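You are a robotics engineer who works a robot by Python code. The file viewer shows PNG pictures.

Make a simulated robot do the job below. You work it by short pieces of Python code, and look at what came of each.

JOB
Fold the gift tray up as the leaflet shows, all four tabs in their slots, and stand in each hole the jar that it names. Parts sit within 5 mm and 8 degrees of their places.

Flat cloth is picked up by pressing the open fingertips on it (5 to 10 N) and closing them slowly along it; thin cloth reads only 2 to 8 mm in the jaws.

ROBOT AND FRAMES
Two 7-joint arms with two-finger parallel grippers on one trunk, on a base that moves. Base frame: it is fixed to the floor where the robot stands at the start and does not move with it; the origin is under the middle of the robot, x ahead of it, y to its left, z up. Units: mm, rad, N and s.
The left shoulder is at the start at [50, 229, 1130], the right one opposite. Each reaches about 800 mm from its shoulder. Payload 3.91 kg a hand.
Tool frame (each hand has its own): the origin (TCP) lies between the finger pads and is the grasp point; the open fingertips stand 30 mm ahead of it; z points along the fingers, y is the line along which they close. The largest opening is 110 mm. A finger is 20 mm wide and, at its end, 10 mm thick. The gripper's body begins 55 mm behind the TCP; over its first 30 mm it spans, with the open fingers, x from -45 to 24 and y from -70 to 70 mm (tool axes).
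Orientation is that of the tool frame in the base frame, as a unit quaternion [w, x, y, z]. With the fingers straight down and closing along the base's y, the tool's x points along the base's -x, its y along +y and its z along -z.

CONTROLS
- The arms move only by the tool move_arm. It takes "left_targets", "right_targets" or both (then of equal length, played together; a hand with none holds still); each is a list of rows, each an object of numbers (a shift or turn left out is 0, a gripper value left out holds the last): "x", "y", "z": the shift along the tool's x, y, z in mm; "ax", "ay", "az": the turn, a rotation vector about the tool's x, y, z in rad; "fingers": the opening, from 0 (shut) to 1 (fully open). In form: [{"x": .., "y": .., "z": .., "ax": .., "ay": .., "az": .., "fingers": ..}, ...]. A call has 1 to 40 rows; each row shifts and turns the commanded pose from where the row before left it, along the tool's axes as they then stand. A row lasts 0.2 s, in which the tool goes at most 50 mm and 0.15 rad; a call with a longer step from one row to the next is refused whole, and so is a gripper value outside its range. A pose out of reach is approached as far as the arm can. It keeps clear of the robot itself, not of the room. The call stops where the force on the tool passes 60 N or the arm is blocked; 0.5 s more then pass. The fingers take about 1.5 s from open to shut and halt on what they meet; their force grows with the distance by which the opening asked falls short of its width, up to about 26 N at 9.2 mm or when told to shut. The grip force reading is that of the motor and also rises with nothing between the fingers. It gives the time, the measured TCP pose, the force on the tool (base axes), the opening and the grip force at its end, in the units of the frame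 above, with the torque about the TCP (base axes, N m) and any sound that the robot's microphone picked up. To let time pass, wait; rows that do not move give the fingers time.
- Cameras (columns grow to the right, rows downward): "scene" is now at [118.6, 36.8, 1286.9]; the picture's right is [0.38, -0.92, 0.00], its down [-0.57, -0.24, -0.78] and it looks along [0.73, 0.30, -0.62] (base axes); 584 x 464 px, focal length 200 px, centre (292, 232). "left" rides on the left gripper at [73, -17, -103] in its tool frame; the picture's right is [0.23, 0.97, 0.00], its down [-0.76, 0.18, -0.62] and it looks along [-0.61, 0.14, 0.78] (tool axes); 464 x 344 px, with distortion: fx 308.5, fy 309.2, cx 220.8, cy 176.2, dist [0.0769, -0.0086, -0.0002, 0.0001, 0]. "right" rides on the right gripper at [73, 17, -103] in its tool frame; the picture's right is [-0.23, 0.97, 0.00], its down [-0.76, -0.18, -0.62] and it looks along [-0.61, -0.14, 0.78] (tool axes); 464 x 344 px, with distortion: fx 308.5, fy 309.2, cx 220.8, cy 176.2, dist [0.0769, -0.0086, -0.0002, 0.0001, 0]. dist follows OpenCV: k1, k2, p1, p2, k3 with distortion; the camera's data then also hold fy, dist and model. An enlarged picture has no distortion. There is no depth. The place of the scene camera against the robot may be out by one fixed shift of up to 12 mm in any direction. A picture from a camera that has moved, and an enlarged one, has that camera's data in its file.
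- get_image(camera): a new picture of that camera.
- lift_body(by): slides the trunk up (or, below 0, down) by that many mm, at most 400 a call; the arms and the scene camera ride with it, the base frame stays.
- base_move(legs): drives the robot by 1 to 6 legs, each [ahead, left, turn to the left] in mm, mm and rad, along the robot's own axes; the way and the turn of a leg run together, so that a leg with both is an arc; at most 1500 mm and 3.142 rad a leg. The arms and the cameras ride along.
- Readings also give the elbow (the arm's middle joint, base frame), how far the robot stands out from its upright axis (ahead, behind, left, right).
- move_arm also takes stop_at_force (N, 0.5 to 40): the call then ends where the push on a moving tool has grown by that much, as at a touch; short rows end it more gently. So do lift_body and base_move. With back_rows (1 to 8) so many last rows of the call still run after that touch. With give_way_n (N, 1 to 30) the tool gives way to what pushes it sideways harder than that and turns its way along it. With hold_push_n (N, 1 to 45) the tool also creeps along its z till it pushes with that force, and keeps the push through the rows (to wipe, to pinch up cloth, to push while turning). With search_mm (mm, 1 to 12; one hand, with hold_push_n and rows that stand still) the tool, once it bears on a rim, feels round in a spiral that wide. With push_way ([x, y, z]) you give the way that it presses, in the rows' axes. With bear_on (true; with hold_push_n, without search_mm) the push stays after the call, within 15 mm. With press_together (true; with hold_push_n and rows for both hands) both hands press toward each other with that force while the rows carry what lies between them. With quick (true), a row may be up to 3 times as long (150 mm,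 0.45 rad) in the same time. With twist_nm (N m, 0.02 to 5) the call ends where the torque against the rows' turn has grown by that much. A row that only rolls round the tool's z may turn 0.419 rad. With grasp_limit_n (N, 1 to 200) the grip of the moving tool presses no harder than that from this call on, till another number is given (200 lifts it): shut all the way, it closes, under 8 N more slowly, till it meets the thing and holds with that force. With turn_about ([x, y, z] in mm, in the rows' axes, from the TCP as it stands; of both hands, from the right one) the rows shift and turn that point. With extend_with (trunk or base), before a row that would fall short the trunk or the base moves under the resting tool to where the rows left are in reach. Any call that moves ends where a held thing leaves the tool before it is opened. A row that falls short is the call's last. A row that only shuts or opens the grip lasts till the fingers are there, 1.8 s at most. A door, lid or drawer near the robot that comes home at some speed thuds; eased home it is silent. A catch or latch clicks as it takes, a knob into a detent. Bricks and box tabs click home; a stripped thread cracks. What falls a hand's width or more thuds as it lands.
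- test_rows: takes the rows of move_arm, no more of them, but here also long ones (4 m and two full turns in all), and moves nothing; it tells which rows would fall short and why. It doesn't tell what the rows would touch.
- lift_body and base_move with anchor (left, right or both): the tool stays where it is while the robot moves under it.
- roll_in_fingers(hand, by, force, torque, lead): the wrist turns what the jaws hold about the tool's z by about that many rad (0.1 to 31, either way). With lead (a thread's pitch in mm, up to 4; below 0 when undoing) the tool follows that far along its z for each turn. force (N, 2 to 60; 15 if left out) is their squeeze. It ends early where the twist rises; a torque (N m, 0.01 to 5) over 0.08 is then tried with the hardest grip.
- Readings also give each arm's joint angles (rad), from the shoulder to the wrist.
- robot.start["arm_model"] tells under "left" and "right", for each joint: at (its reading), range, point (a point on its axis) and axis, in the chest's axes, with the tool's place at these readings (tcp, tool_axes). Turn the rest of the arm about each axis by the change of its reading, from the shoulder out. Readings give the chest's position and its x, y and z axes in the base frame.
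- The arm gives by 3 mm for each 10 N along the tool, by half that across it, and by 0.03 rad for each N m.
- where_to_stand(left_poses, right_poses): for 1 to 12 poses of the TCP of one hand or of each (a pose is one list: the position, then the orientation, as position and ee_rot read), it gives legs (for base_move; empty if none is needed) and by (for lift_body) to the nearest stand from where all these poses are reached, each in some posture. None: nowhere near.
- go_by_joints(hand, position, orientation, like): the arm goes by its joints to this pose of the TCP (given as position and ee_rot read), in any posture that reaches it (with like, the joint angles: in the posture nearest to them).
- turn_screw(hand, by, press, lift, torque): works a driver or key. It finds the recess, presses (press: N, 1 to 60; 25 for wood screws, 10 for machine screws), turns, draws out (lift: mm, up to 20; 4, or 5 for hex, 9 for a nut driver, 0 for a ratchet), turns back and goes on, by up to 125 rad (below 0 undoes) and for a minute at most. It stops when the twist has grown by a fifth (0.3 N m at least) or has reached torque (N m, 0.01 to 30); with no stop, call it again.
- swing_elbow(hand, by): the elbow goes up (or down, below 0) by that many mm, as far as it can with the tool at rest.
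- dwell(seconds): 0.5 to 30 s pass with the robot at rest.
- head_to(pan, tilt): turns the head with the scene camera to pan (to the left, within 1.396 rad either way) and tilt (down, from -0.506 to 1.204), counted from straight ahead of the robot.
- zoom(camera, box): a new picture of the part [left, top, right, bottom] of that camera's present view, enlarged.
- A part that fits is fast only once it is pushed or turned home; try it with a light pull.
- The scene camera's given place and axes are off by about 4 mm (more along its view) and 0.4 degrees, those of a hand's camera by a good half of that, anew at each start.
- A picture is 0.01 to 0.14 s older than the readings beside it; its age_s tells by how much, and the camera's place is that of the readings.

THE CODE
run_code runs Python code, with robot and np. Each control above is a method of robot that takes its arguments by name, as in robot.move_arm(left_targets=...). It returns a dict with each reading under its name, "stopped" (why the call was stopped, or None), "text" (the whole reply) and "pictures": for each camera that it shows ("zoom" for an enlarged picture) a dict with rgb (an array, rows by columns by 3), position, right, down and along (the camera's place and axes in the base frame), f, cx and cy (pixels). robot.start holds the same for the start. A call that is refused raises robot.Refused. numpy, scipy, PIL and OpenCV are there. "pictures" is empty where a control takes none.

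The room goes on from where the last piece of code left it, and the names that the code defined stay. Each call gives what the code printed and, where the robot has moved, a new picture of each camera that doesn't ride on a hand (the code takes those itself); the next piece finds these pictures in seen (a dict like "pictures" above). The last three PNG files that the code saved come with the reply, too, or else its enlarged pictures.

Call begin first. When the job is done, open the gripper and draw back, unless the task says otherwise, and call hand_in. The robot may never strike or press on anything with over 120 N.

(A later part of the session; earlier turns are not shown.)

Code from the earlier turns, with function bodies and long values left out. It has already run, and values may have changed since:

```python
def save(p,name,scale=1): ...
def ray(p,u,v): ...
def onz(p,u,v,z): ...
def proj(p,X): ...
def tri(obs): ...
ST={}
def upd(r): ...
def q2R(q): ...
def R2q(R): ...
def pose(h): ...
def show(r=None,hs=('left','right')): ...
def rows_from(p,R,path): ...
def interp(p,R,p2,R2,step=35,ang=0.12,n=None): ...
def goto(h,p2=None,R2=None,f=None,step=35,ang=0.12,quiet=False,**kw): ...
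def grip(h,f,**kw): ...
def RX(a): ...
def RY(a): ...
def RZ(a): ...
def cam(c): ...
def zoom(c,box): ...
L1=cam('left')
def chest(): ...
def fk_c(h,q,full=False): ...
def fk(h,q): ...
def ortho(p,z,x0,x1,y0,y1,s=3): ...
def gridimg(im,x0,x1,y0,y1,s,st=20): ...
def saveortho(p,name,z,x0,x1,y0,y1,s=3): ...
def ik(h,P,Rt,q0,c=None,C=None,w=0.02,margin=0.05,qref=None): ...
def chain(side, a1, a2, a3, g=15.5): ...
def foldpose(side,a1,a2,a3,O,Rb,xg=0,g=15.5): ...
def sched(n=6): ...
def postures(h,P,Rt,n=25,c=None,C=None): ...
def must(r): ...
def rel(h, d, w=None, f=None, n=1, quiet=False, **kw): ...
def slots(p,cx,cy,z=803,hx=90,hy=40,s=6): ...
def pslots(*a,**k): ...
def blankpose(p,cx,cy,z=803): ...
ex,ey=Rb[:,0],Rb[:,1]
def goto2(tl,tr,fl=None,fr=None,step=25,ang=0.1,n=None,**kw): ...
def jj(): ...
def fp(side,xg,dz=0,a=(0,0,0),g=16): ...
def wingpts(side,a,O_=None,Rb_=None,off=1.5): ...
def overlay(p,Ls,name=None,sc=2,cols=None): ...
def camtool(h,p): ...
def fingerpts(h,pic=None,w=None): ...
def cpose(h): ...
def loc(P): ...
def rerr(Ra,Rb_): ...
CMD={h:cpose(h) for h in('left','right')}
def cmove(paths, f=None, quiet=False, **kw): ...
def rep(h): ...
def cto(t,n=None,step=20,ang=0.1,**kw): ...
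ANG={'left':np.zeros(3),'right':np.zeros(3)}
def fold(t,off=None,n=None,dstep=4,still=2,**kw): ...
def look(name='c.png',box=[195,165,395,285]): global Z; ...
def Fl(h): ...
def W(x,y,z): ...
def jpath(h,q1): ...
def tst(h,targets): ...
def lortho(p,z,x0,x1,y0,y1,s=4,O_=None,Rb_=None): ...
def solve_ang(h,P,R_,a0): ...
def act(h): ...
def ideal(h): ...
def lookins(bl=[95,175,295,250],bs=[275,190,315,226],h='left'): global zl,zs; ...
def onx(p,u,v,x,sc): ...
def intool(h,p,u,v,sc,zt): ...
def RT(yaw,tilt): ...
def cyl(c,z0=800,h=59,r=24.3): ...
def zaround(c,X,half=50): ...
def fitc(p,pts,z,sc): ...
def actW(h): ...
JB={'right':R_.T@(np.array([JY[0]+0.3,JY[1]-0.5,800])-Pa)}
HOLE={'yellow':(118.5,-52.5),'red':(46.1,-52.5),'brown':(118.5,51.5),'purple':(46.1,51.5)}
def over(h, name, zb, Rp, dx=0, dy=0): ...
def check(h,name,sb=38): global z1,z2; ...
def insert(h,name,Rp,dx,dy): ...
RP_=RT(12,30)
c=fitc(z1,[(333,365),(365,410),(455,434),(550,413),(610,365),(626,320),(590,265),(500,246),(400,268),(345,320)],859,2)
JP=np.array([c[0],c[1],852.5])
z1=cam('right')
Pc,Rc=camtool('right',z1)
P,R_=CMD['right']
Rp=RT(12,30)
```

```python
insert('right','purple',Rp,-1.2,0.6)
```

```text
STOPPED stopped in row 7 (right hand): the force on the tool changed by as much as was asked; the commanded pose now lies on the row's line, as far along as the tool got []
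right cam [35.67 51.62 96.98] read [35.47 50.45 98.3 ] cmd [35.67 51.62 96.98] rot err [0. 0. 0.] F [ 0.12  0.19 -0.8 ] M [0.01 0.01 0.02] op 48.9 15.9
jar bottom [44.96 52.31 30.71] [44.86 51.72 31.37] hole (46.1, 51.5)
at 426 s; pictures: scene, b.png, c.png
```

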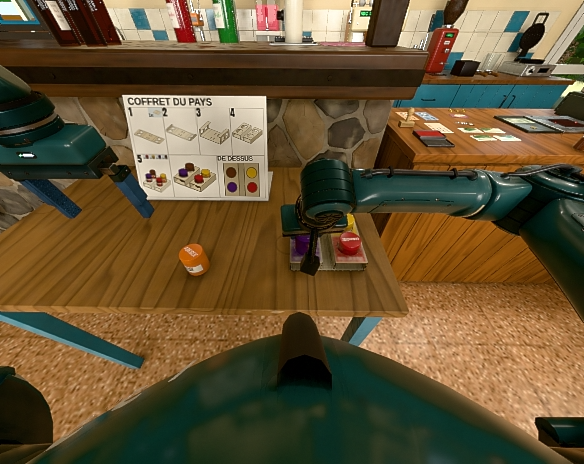

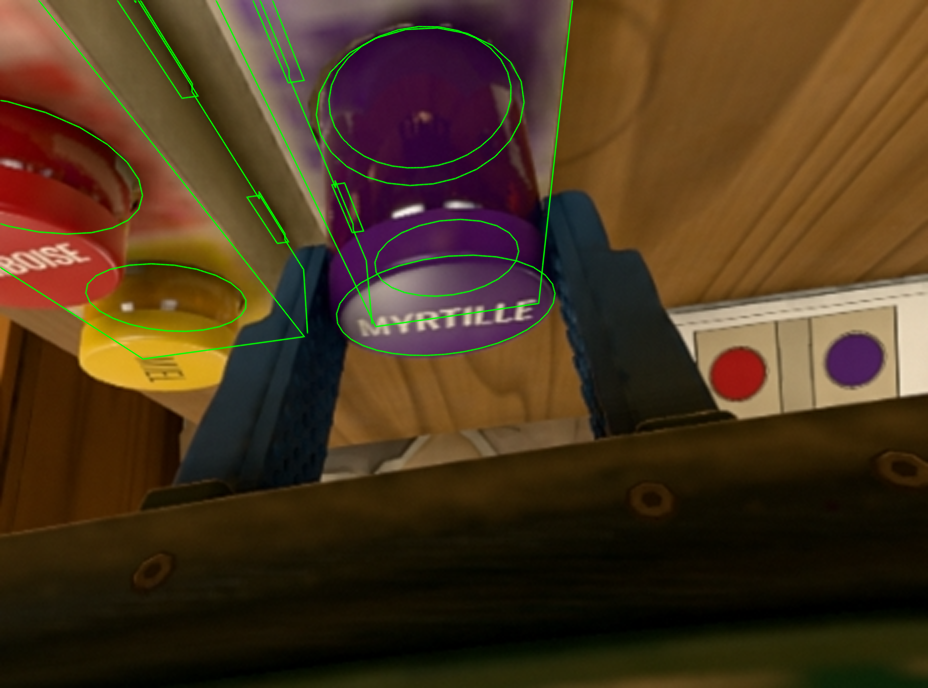

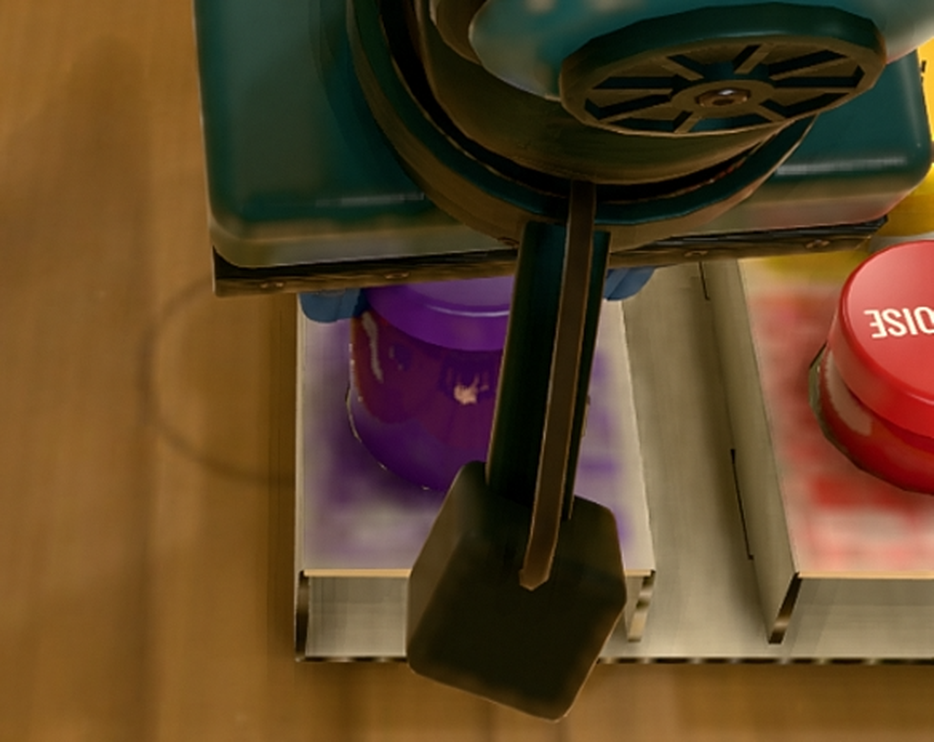

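```python
P,R_=CMD['right']
cto({'right':(P+[0,0,3],R_)},n=2,quiet=True)
cto({'right':over('right','purple',33,Rp,0.7,0.0)},n=3)
insert('right','purple',Rp,0.7,0.0)
```

```text
right cam [ 36.    50.61 100.54] read [ 36.82  49.9  102.6 ] cmd [ 37.26  50.53 100.73] rot err [ 0.07 -0.17 -0.04] F [-0.23 -0.28 -1.2 ] M [-0.01  0.01  0.04] op 48.9 15.4
right cam [37.72 51.04 93.36] read [36.92 49.89 94.8 ] cmd [37.26 50.53 93.73] rot err [ 0.06 -0.13 -0.03] F [ 0.02 -0.71 -1.7 ] M [-0.01  0.02 -0.01] op 48.9 15.5
right cam [37.38 52.32 73.19] read [35.32 49.97 73.9 ] cmd [37.26 50.53 72.73] rot err [-0.01 -0.14 -0.08] F [-0.08 -0.7  -2.7 ] M [-0.02  0.02  0.01] op 48.9 14.8
STOPPED stopped in row 9 (right hand): the force on the tool changed by as much as was asked; the commanded pose now lies on the row's line, as far along as the tool got []
right cam [36.31 50.77 67.64] read [35.53 49.14 68.  ] cmd [36.31 50.77 67.64] rot err [0. 0. 0.] F [0.32 0.17 0.6 ] M [-0.02  0.04 -0.01] op 48.9 15.1
jar bottom [46.04 51.8   1.43] [45.66 50.98  1.61] hole (46.1, 51.5)
at 432 s; pictures: scene, b.png, c.png
```

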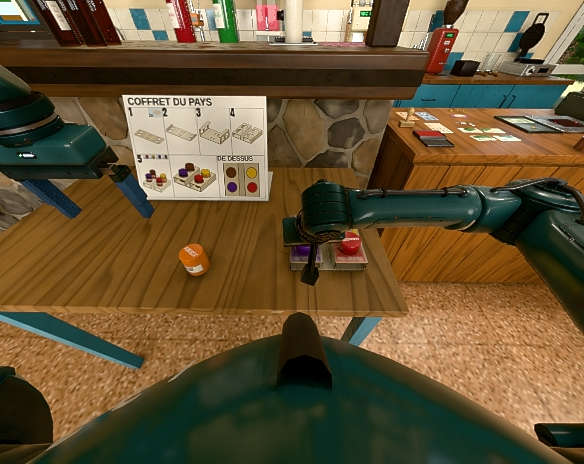

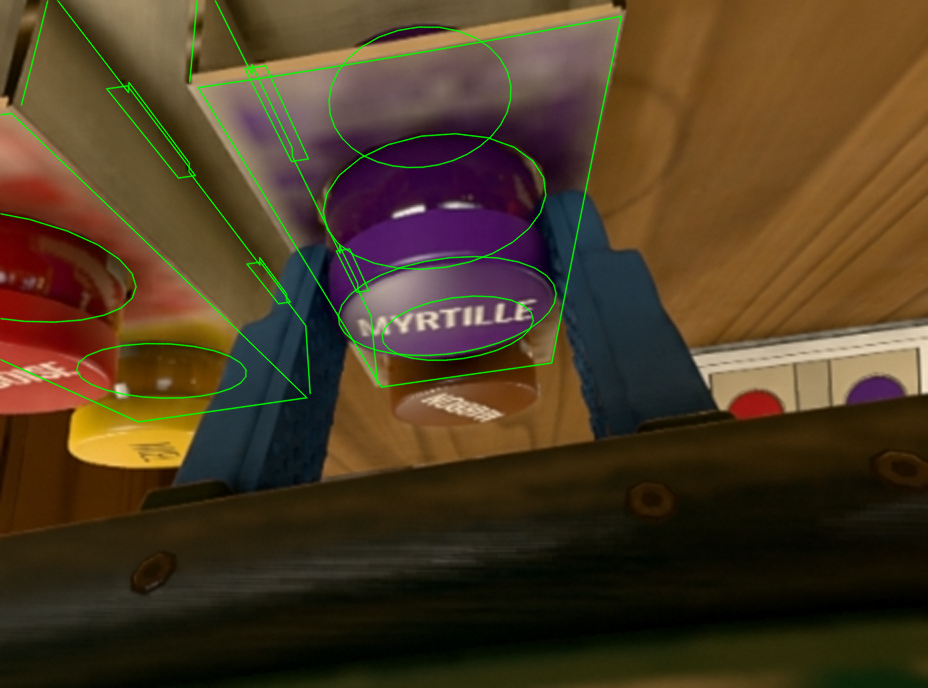

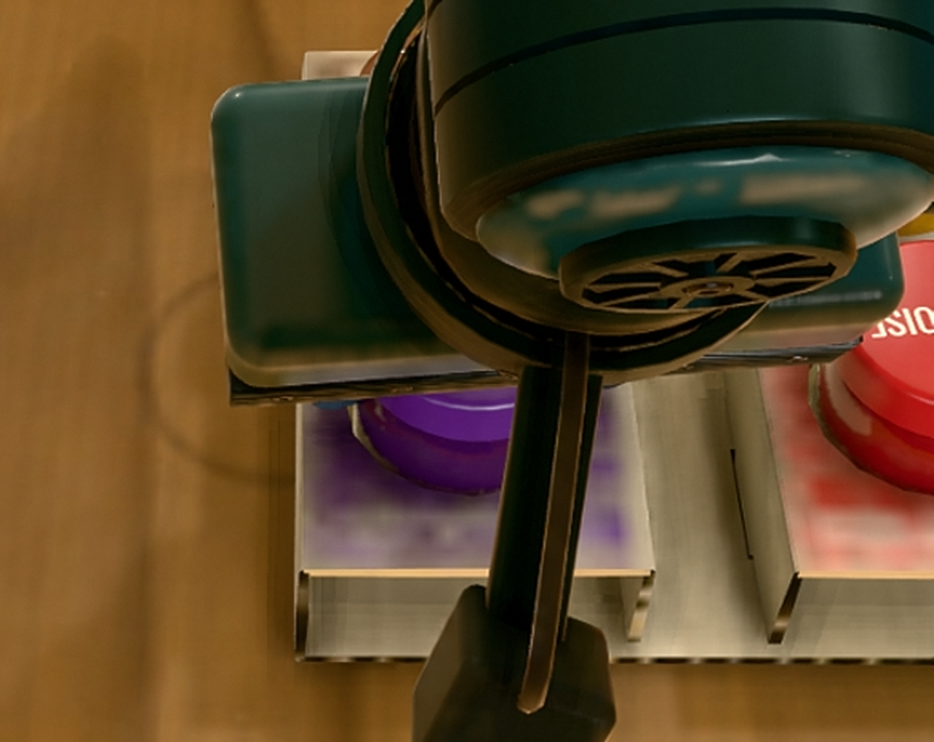

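```python
r=upd(robot.move_arm(right_targets=[{'fingers':0.60}]));rep('right')
P,R_=CMD['right']
cto({'right':(P+[0,0,90],R_)},step=10,stop_at_force=4)
cto({'right':(W(-10,-10,150),RT(6.2,15))},step=20,f={'right':1.0})
upd(robot.dwell(seconds=1.5))
p=cam('right');Ls=wingpts(1,ANG['left'],off=-1.5)[1:]+wingpts(-1,ANG['right'],off=-1.5)[1:]
Ls+= [cyl(W(*HOLE[n],0),803)[0] for n in HOLE]
overlay(p,Ls,'a.png',sc=2.3)
cto({'right':(W(-10,-260,230),RT(6.2,15))},step=25)
upd(robot.dwell(seconds=3))
z2=zaround('scene',W(82,-5,35),38);save(z2,'b.png',1.8)
z3=zoom('scene',[100,85,420,325]);save(z3,'c.png',1.8)
print('orange',onz(z3,*proj(z3,[[537,451-5.7,859]])[0],859))
```

```text
right cam [36.29 50.76 67.6 ] read [35.43 49.15 68.  ] cmd [36.31 50.77 67.64] rot err [-0.    0.02 -0.  ] F [ 0.06  0.6  -0.4 ] M [ 0.01 -0.02  0.01] op 66.0 0.1
right cam [ 36.35  49.56 157.69] read [ 35.43  49.15 158.4 ] cmd [ 36.31  50.77 157.64] rot err [-0.01  0.02  0.06] F [ 0.46  0.55 -0.6 ] M [-0.01 -0.02  0.02] op 66.0 0.1
right cam [ -9.7  -10.76 150.85] read [ -9.9  -11.71 152.1 ] cmd [-10. -10. 150.] rot err [ 0.1   0.01 -0.03] F [-0.62 -0.13 -0.8 ] M [ 0.    0.01 -0.02] op 109.8 0.0
right cam [  -7.38 -257.93  229.12] read [  -7.42 -258.32  228.6 ] cmd [ -10. -260.  230.] rot err [0.2  0.01 0.13] F [ 0.59 -0.16 -0.4 ] M [-0.02  0.01  0.01] op 109.8 0.1
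orange [536.96 445.31 859.  ]
at 445 s; pictures: scene, a.png, b.png, c.png
```

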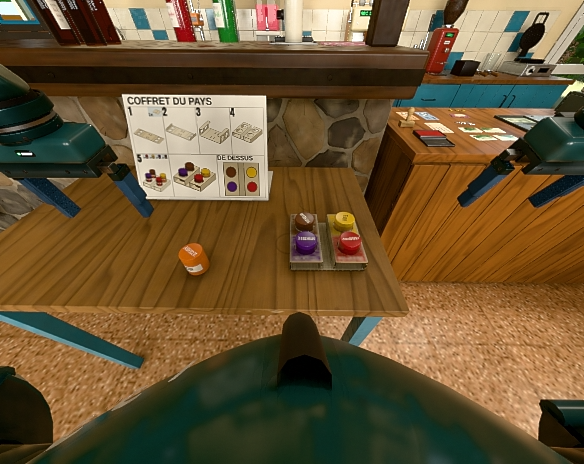

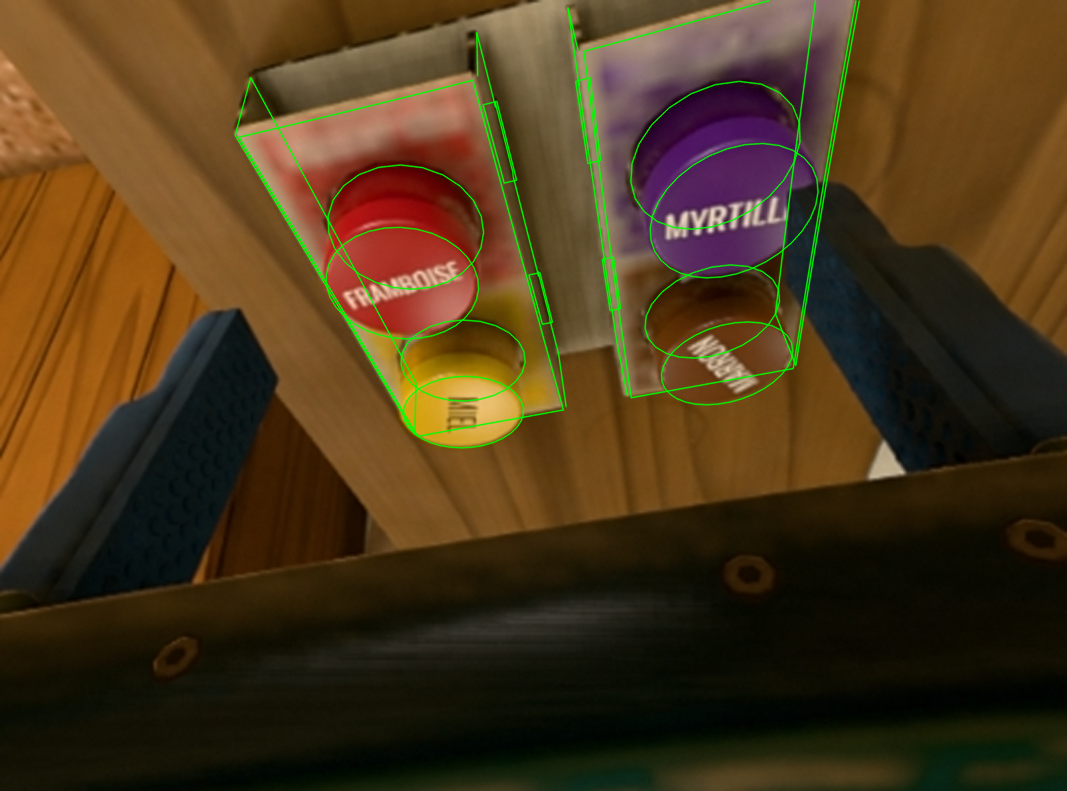

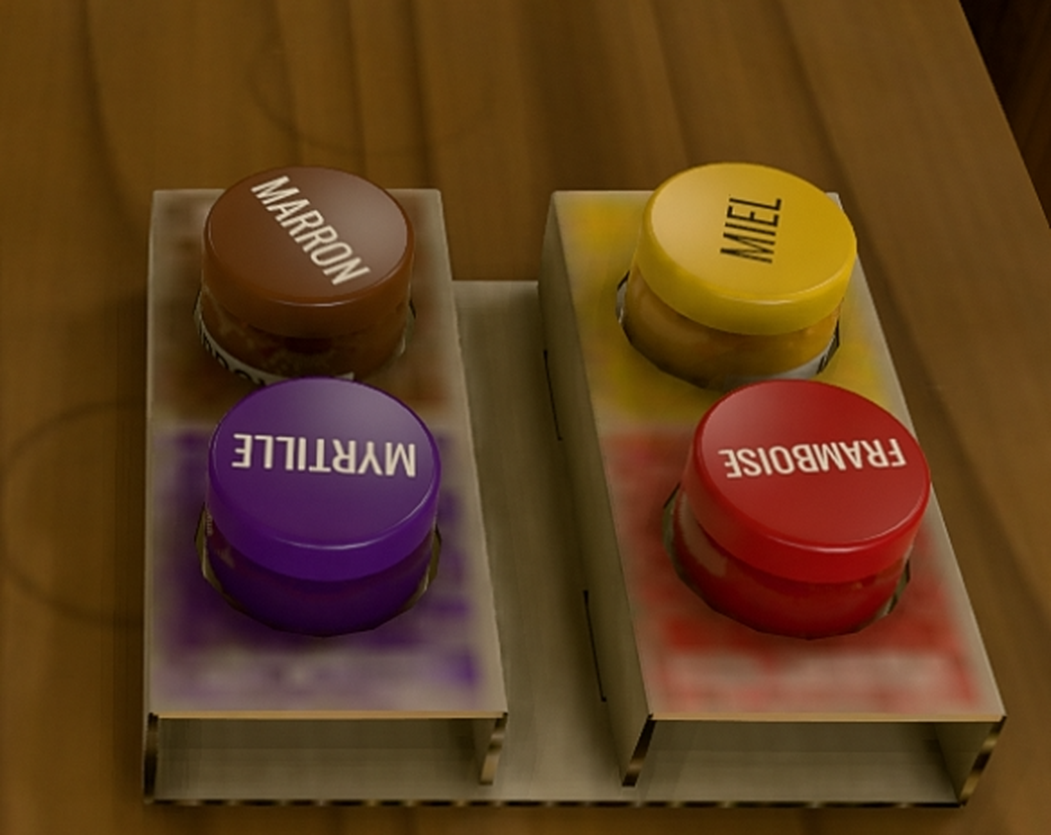

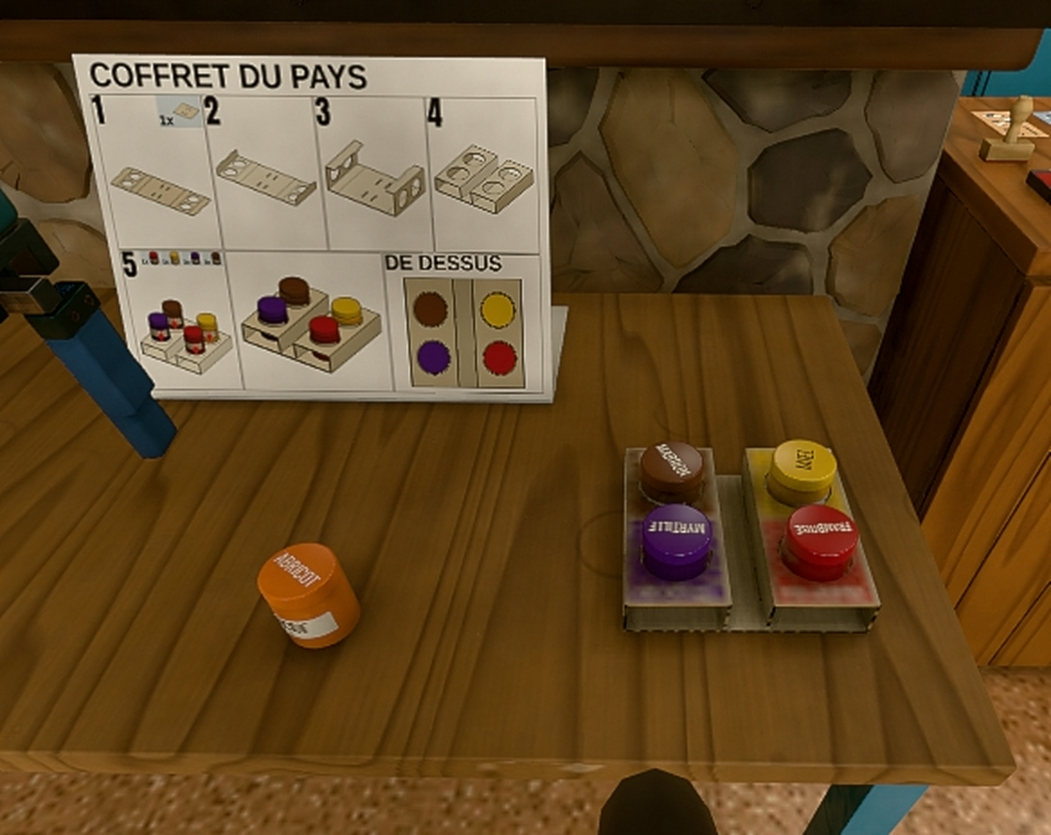

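```python
print('orange now',onz(z3,298/1.8,571/1.8,859)+5.7*ey,' at start',onz(L1,709/2,186/2,859))
r=upd(robot.dwell(seconds=3));show(r)
z2=zaround('scene',W(82,-5,35),38);save(z2,'b.png',1.5)
```

```text
orange now [538.69 450.08 859.  ]  at start [533.3  450.82 859.  ]
left p [ 498.5  517.6 1020.5] x [-0.99 -0.11 -0.09] z [ 0.09  0.01 -1.  ] F [0.3, -0.6, -0.8] M [-0.05, -0.01, -0.02] open 110.1 gf 0.0
right p [ 578.6 -114.8 1030.1] x [-0.96 -0.1  -0.26] z [ 0.26  0.03 -0.97] F [0.7, 0.3, -0.1] M [0.0, 0.01, 0.03] open 109.8 gf 0.0
at 448 s; pictures: scene, b.png
```

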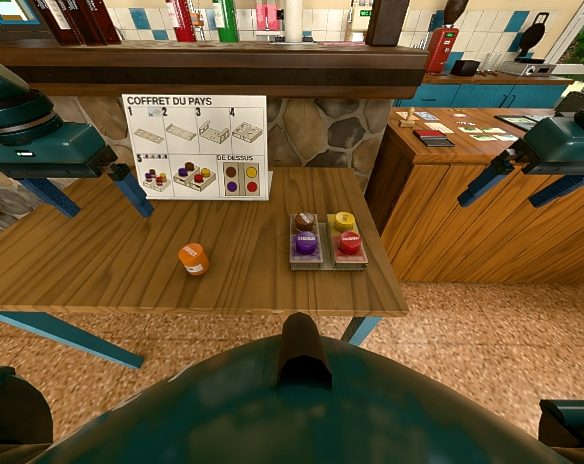

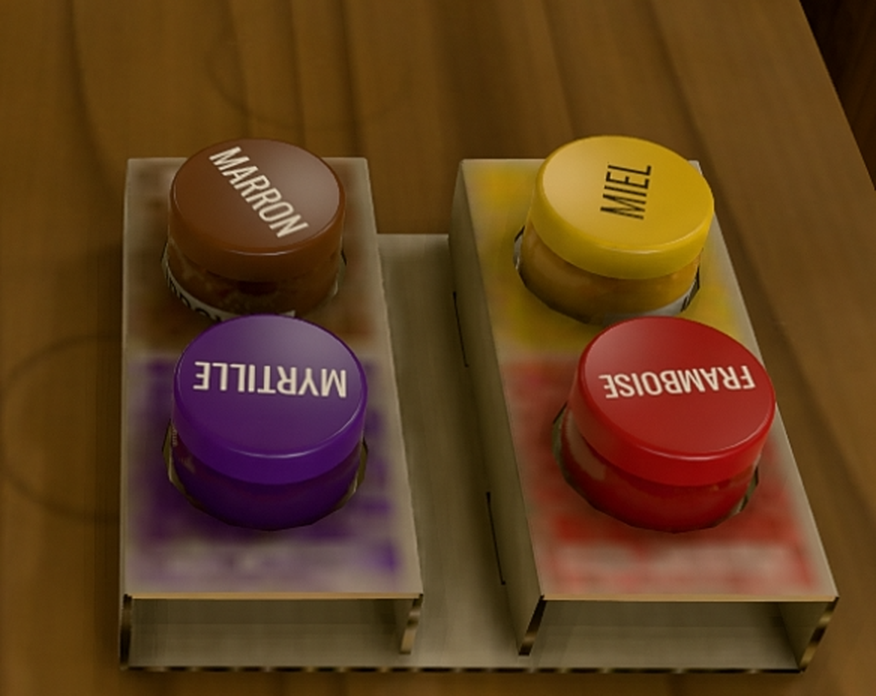

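Request:
hand_in()

```text
Handed in.
```

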